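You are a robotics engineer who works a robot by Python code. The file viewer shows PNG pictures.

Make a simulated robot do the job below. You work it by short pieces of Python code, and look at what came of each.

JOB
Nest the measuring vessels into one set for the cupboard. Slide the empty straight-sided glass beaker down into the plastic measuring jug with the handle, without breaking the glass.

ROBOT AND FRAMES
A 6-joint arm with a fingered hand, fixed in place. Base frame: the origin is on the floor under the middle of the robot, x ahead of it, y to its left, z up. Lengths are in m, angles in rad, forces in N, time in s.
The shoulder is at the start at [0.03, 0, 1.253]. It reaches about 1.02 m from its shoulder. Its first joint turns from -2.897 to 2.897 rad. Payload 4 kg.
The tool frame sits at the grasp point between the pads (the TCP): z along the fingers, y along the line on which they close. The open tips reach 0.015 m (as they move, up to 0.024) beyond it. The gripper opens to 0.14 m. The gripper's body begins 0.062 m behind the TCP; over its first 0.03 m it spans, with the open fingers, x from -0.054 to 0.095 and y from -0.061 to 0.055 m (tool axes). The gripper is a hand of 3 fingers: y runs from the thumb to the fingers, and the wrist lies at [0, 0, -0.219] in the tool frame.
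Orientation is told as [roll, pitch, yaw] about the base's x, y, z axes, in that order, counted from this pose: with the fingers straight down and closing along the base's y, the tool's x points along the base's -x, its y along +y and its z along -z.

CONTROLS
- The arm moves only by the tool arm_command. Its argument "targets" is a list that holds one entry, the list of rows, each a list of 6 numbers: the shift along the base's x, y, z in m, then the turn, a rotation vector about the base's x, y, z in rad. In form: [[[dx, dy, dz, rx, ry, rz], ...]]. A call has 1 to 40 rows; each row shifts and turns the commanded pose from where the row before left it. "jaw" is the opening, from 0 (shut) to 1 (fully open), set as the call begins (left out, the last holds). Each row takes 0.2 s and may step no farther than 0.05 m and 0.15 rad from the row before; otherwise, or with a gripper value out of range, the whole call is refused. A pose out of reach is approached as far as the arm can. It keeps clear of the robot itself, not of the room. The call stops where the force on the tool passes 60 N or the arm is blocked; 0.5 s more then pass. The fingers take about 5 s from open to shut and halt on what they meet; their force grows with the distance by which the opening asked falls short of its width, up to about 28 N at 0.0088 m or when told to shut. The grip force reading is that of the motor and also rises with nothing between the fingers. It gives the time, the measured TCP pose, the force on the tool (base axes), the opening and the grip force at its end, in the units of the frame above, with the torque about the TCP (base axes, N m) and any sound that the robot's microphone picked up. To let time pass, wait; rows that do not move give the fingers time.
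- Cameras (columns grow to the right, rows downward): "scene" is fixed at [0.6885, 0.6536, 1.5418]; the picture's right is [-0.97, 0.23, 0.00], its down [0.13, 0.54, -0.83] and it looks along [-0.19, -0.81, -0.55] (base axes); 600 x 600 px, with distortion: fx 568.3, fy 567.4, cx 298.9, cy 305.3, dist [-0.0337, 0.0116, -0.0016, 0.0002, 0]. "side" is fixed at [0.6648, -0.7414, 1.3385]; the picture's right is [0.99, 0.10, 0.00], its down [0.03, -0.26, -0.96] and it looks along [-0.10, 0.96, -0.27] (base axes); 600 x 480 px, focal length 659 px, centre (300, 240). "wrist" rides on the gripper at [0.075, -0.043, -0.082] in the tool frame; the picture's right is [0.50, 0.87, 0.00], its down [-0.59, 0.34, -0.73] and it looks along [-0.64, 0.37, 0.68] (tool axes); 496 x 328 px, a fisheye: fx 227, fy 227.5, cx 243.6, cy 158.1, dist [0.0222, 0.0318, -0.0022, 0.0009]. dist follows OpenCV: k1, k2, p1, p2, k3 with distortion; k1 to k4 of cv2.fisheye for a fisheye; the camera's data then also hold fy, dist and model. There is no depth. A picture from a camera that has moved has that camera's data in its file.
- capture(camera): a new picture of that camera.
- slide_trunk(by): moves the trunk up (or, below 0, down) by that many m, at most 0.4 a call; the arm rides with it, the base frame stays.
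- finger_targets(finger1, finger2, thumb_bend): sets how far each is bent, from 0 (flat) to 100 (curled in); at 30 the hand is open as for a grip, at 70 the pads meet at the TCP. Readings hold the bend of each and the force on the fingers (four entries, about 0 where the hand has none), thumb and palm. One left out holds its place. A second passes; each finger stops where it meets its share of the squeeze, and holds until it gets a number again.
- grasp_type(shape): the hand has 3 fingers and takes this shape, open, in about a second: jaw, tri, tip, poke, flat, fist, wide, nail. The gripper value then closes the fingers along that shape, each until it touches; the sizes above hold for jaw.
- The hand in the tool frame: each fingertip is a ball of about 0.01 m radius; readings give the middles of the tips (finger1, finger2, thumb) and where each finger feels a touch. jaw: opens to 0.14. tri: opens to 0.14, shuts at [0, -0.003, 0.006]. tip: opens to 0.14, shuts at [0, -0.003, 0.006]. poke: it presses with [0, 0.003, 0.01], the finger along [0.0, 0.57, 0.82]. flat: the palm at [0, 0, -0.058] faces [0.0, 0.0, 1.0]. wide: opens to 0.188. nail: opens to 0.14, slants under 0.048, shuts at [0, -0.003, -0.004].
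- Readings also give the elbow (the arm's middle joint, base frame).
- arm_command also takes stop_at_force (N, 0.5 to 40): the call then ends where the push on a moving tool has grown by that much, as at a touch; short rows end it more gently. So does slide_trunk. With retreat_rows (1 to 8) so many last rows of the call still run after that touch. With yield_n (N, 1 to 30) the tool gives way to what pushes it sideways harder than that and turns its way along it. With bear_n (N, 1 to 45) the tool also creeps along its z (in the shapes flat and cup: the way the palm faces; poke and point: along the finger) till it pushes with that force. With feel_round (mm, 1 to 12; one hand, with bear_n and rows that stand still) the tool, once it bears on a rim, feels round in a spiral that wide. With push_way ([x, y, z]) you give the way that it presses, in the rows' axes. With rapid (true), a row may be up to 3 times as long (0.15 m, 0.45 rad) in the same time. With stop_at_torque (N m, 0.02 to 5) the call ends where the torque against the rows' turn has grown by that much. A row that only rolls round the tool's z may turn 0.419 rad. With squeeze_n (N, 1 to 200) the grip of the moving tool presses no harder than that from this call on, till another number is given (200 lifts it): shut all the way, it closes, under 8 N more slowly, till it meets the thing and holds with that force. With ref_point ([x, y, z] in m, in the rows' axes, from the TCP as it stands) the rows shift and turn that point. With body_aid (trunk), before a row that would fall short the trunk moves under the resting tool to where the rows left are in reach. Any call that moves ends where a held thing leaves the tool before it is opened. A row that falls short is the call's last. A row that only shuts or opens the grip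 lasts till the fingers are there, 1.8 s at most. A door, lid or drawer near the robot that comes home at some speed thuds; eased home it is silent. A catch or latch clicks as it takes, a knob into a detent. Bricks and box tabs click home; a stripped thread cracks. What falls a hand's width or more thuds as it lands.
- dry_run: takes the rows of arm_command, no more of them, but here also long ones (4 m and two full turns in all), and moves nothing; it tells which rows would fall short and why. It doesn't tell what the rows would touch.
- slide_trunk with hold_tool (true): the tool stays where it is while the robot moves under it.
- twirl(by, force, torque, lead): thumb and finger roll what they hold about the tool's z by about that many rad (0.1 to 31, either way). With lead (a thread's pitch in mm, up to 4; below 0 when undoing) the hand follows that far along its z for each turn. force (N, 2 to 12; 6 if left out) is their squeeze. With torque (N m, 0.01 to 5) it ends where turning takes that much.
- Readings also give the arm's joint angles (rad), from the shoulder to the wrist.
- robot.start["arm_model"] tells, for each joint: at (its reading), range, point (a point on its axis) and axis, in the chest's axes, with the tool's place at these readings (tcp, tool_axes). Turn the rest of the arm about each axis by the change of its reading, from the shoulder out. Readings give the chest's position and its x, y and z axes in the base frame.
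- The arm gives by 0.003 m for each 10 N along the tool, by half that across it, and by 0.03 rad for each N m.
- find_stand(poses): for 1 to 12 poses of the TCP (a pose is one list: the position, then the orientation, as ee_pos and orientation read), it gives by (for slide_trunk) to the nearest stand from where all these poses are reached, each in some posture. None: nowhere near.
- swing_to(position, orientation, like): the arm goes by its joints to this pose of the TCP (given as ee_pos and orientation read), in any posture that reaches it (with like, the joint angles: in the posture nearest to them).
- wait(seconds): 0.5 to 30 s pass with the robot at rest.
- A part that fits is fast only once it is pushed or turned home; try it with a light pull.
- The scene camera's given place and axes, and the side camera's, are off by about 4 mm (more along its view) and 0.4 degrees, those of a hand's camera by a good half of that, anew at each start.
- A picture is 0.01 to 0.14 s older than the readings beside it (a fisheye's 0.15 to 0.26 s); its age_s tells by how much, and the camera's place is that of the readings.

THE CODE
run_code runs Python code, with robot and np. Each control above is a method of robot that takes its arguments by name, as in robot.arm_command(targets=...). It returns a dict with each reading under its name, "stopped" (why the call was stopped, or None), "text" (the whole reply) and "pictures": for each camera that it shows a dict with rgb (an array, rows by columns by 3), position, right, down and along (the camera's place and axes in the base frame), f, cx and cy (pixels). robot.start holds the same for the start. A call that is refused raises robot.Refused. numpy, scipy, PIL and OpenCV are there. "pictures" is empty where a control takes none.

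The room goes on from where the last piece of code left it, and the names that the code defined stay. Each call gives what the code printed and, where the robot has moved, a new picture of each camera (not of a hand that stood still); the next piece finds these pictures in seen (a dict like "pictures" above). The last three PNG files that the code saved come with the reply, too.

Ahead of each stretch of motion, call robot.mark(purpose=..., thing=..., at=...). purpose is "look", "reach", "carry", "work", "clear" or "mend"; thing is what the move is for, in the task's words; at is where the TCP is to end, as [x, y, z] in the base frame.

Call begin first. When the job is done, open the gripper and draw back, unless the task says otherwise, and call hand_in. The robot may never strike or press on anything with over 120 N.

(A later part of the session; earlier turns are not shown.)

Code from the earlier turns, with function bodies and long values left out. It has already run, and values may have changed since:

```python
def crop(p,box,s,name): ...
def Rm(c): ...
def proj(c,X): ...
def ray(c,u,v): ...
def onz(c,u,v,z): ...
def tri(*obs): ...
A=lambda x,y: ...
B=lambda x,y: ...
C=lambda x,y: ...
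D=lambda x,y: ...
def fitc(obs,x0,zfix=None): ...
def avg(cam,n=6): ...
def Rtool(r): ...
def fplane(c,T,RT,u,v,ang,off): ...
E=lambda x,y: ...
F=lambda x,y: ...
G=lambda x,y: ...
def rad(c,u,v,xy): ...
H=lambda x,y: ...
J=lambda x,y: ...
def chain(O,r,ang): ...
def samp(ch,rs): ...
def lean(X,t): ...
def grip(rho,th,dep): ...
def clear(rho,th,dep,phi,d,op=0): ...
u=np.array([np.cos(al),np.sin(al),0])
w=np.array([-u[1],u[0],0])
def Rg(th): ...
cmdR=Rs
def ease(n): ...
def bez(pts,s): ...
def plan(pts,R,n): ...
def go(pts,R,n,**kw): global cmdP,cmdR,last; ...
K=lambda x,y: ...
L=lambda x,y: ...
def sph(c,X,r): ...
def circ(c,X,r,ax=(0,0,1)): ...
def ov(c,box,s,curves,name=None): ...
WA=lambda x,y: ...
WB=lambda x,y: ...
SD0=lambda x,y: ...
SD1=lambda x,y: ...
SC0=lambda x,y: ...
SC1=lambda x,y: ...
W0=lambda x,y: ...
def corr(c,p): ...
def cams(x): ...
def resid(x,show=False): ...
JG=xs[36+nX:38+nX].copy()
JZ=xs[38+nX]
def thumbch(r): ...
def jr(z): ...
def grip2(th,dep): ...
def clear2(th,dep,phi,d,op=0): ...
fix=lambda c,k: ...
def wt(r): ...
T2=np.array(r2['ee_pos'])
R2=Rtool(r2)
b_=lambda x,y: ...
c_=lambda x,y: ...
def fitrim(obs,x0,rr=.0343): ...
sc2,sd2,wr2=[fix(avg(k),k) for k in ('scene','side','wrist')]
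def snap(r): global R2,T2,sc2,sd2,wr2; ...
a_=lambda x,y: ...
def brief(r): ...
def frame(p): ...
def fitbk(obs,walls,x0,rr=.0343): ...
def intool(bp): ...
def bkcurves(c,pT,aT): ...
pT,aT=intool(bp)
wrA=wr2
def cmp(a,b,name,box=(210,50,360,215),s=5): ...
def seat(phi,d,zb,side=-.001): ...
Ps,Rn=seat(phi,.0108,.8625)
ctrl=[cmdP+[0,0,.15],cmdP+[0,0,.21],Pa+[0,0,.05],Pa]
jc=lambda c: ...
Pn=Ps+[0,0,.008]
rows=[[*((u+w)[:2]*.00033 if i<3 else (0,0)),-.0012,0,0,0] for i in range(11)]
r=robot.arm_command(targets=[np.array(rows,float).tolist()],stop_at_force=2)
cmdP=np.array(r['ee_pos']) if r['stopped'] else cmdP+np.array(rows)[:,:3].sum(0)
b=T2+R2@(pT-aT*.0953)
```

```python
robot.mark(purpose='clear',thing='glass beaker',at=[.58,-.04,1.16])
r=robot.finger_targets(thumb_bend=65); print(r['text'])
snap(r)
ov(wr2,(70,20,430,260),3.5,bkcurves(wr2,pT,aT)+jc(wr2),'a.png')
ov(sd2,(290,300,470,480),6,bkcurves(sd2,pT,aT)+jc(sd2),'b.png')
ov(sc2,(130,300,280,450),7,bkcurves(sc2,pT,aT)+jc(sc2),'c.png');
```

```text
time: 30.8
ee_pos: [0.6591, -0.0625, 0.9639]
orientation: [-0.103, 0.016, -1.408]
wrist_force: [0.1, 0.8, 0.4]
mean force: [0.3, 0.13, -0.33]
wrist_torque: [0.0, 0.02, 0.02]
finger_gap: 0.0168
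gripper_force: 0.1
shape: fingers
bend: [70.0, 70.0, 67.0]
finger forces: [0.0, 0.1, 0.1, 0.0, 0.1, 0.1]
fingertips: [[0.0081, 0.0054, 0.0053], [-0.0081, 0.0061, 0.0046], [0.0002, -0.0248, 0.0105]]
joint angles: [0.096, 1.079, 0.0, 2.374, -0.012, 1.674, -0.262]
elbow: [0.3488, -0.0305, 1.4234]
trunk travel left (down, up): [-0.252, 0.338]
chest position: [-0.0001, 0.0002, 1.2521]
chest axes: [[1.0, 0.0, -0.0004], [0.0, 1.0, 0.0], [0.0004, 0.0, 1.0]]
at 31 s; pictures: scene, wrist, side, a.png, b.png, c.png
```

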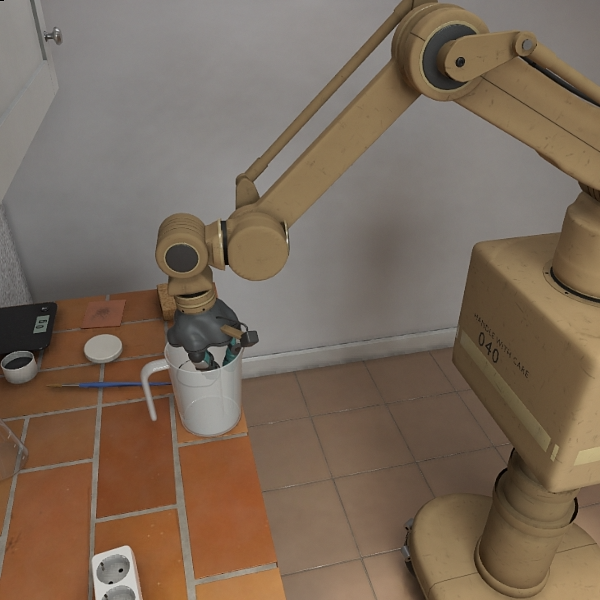

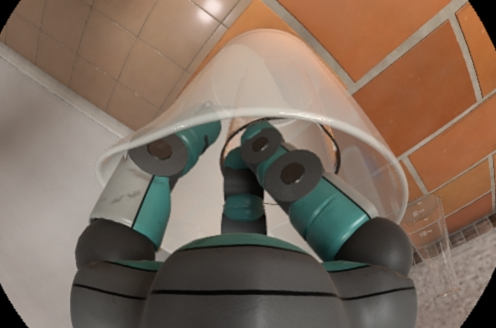

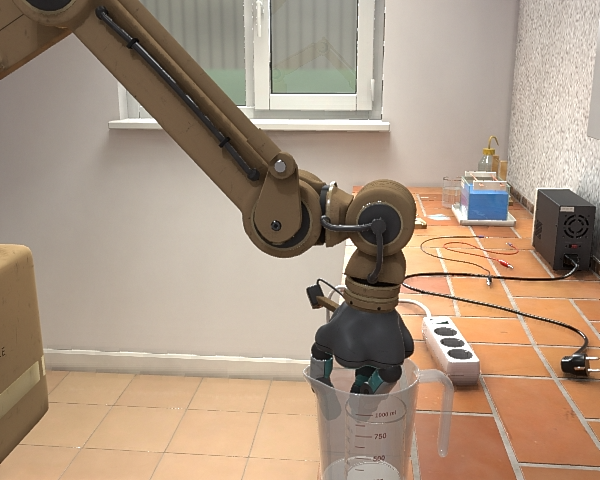

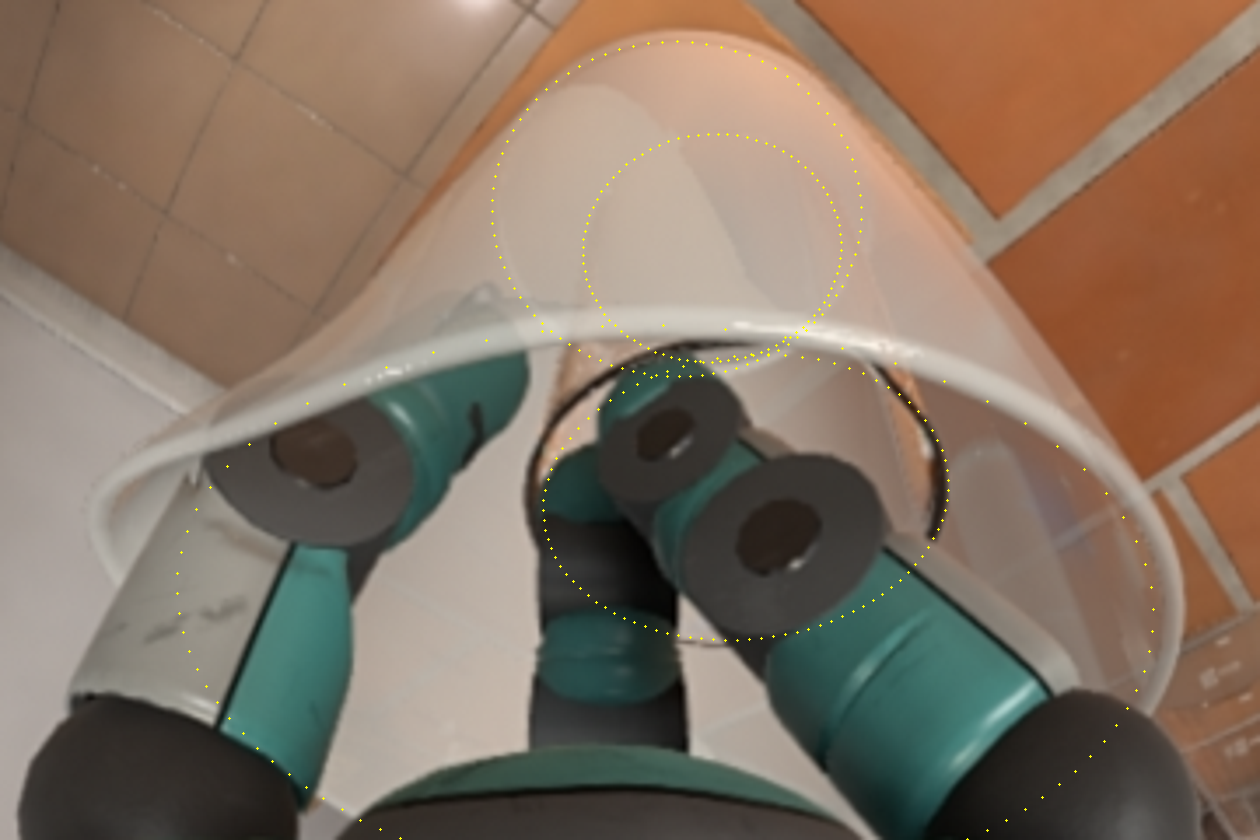

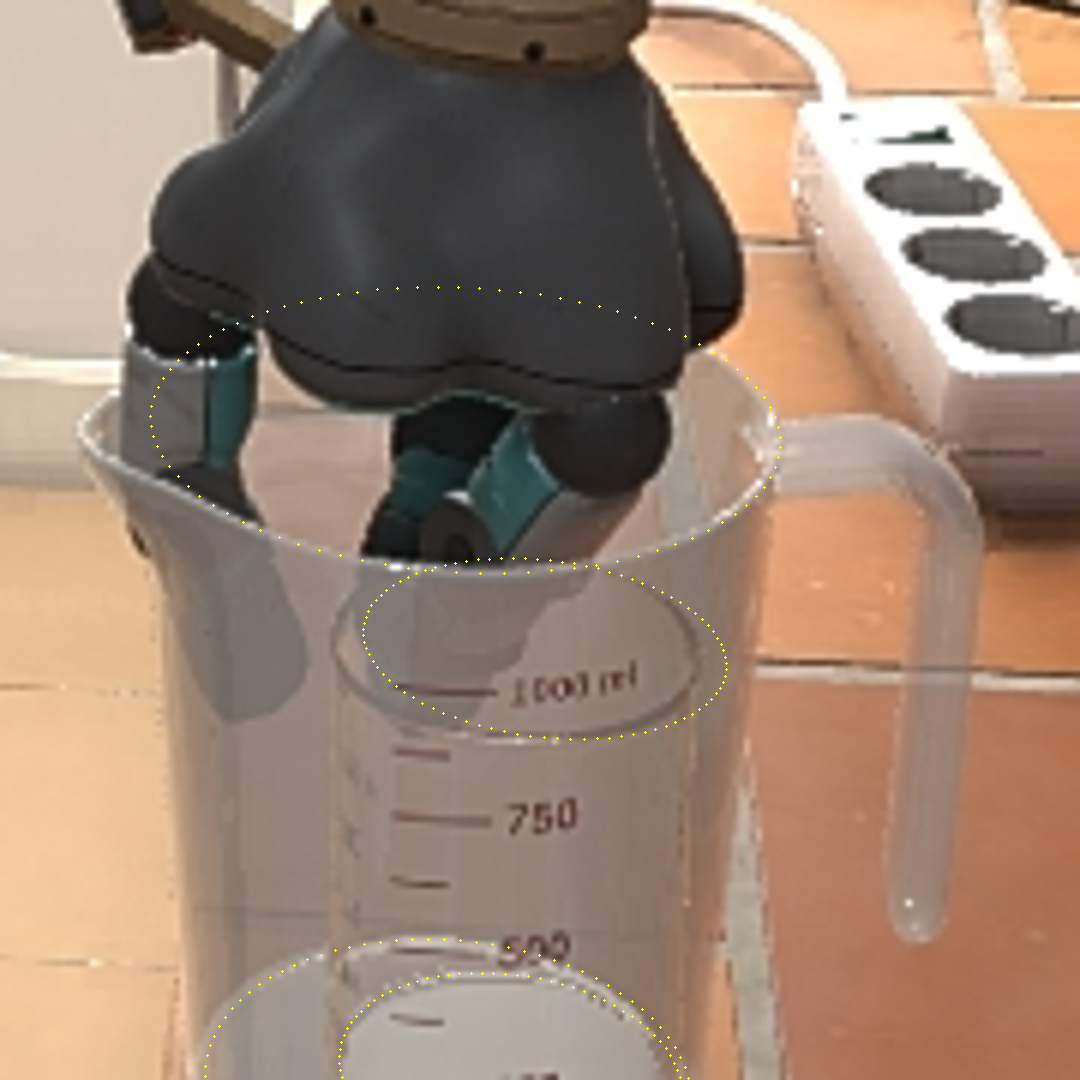

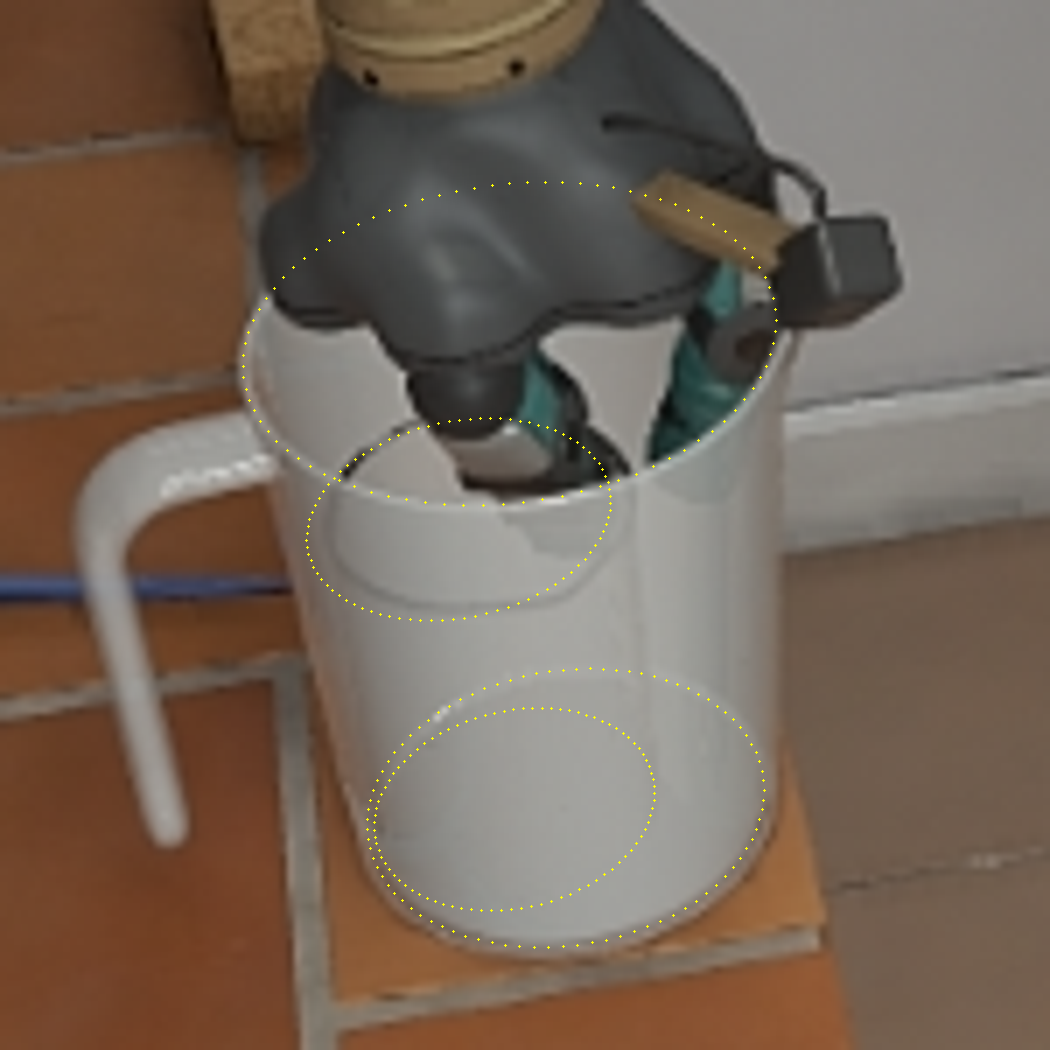

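```python
P0=cmdP.copy()
r=go([P0+u*.002+[0,0,.008],P0+u*.004+[0,0,.03],P0+u*.004+[0,0,.085]],cmdR,8)
if not r['stopped']:
    r=go([cmdP+[0,0,.08],np.array([.54,-.03,1.17])],cmdR,16,jaw=1.0)
snap(r)
ov(wr2,(100,0,400,220),4,[],'a.png')
ov(sd2,(290,320,470,480),6,jc(sd2),'b.png')
ov(sc2,(130,310,280,450),7,[],'c.png');
```

```text
time: 32.7
ee_pos: [0.6619, -0.0626, 1.0492]
orientation: [-0.103, 0.016, -1.408]
wrist_force: [-0.8, -0.2, 0.1]
wrist_torque: [-0.02, 0.03, -0.03]
finger_gap: 0.0104
gripper_force: 0.1
shape: fingers
bend: [70.0, 70.0, 65.0]
finger forces: [0.1, 0.0, 0.0, 0.0, 0.1, 0.0]
fingertips: [[0.0081, 0.0054, 0.0053], [-0.0081, 0.0061, 0.0046], [-0.0001, -0.019, 0.0052]]
joint angles: [0.094, 0.925, 0.0, 2.225, -0.012, 1.674, -0.26]
elbow: [0.3188, -0.0256, 1.4723]
joints allow a turn about the tool's z of: [3.142, -2.618]
trunk travel left (down, up): [-0.252, 0.338]
chest position: [-0.0003, 0.0002, 1.2521]
chest axes: [[1.0, 0.0, -0.0002], [0.0, 1.0, 0.0], [0.0002, 0.0, 1.0]]
time: 36.4
ee_pos: [0.5397, -0.0304, 1.1696]
orientation: [-0.103, 0.016, -1.408]
wrist_force: [0.7, 0.1, -0.1]
wrist_torque: [0.01, 0.01, -0.01]
finger_gap: 0.1377
gripper_force: 0.0
shape: jaw
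bend: [30.0, 30.0, 31.0]
finger forces: [0.0, 0.1, 0.0, 0.1, 0.0, 0.0]
fingertips: [[0.0701, 0.04, 0.0048], [-0.0701, 0.039, 0.0049], [-0.0003, -0.0816, 0.0057]]
joint angles: [0.056, 0.445, 0.0, 2.182, -0.007, 1.674, -0.222]
elbow: [0.1873, -0.0116, 1.5826]
joints allow a turn about the tool's z of: [3.142, -2.793]
trunk travel left (down, up): [-0.252, 0.338]
chest position: [-0.0002, 0.0002, 1.2521]
chest axes: [[1.0, 0.0, -0.0004], [0.0, 1.0, -0.0001], [0.0004, 0.0001, 1.0]]
at 36 s; pictures: scene, wrist, side, a.png, b.png, c.png
```

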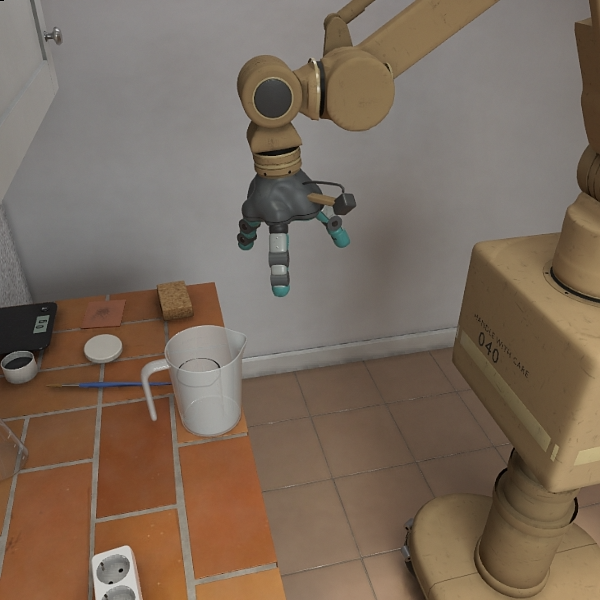

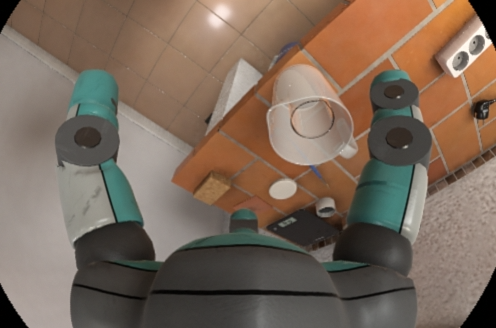

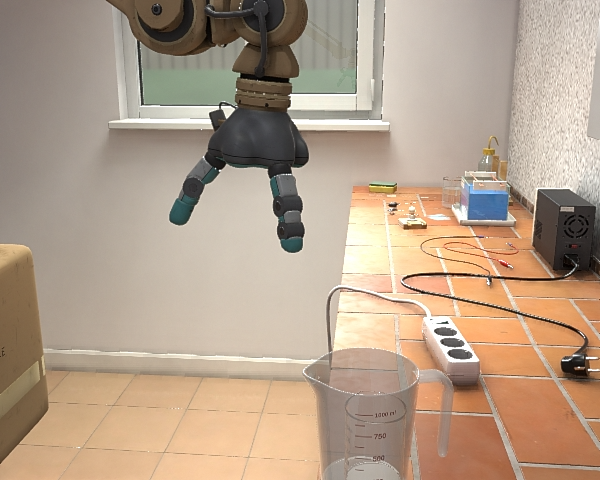

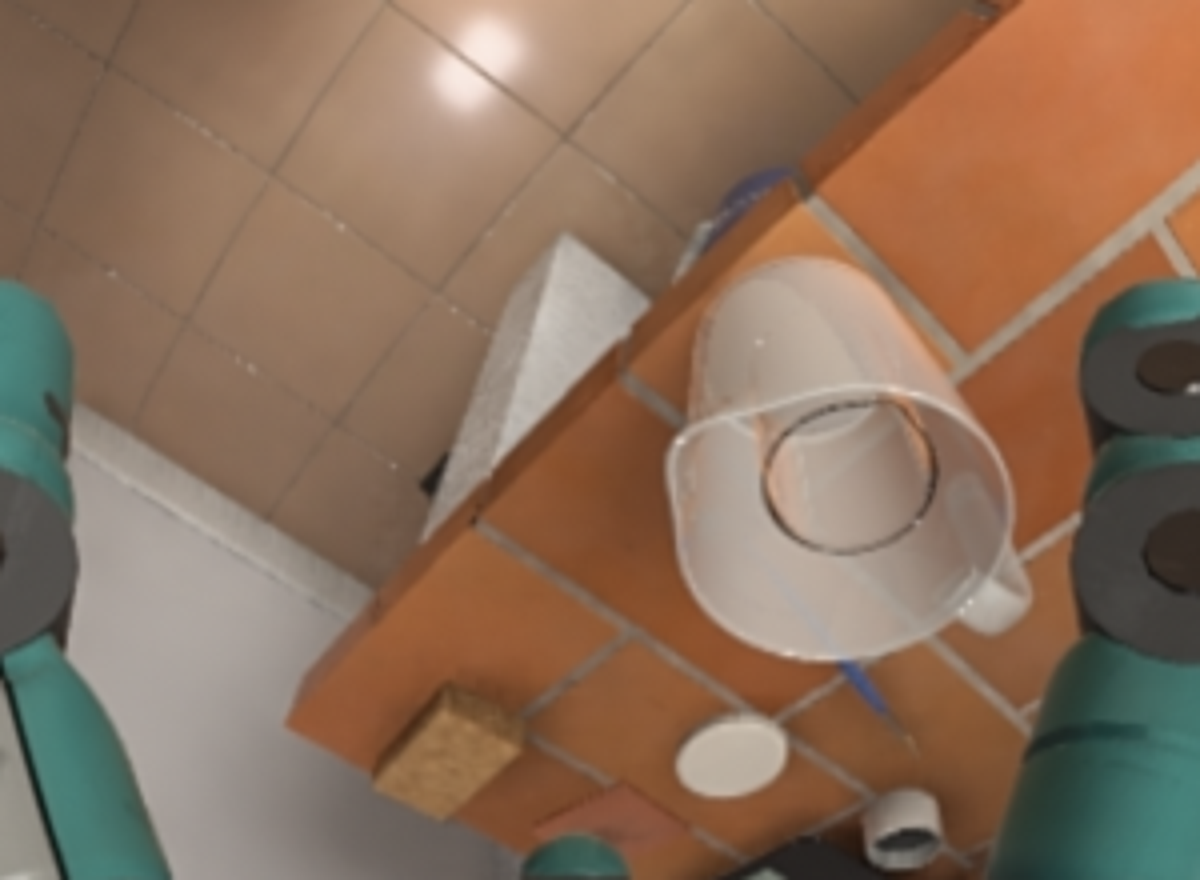

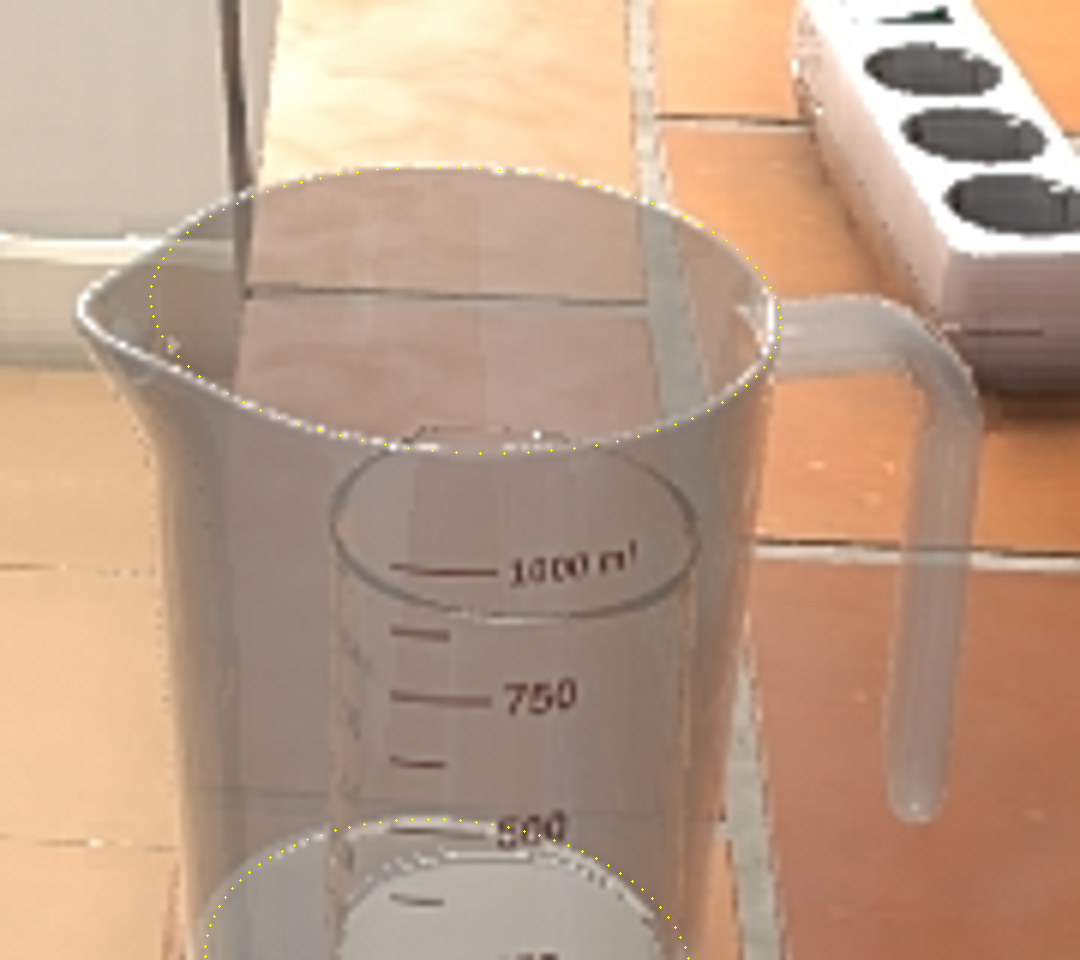

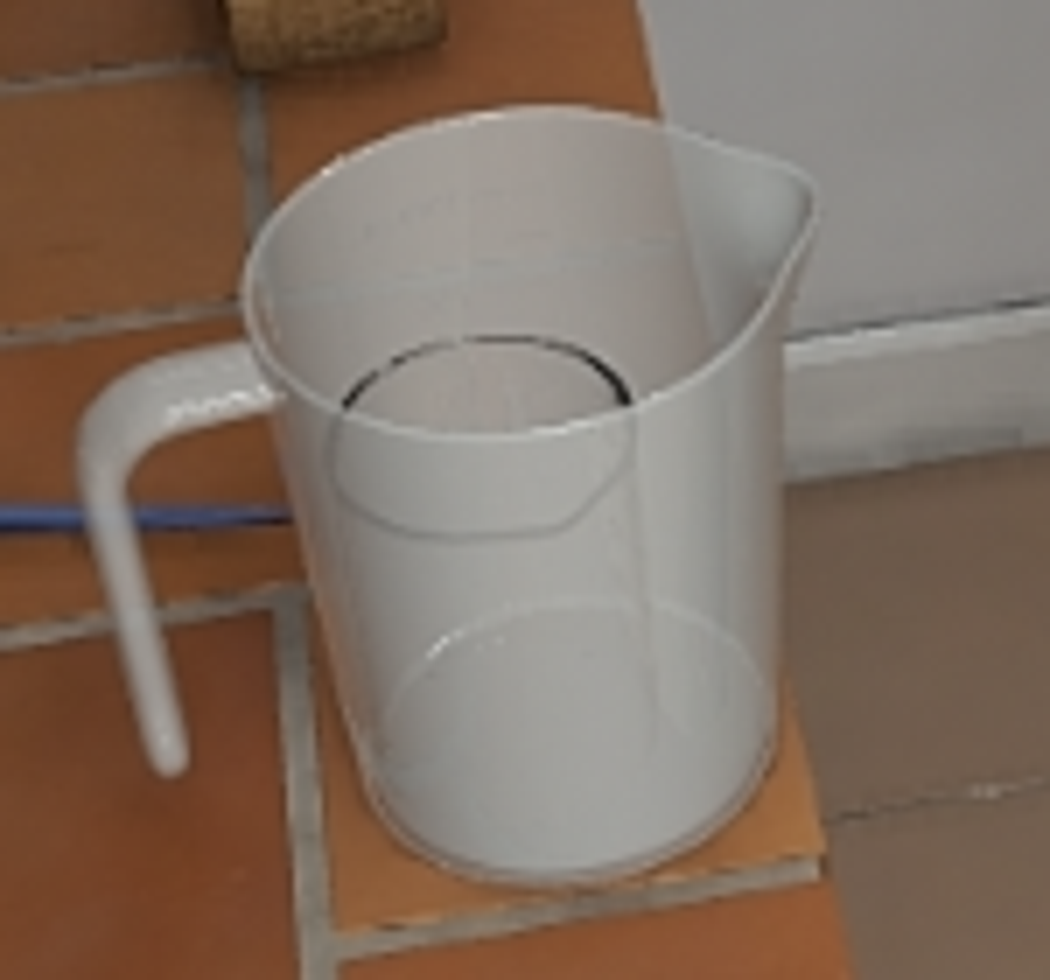

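```python
obs=[(wr2,[(100+x/4-.5,y/4-.5) for x,y in [(765,480),(778,440),(785,530),(845,553),(900,537),(934,480)]]),
     (sd2,[(290+x/6-.5,320+y/6-.5) for x,y in [(333,525),(355,477),(360,572),(430,608),(520,620),(620,606),(695,538),(670,482)]]),
     (sc2,[(130+x/7-.5,310+y/7-.5) for x,y in [(346,405),(400,360),(490,339),(570,352),(625,398),(328,465),(365,518),(430,537)]])]
p,e=fitrim(obs,[.68,-.06,.956,0,0]); print(p,e,'tilt deg',np.degrees(np.hypot(*p[3:5])),'off centre',np.hypot(*(p[:2]-JG)))
```

```text
[ 0.6816 -0.0613  0.9576 -0.0298  0.0022] [-0.7  0.1 -0.4  0.3  0.8  0.3  0.3  0.5  0.3  0.5  0.3  0.2 -0.5 -0.
 -0.1  0.5  0.6  0.5  0.   0.3  0.8  0.3] tilt deg 1.7095374961082737 off centre 0.011112915832892587
at 36 s; pictures: none, as the robot has not moved
```

Request:
hand_in()

```text
Handed in.
```

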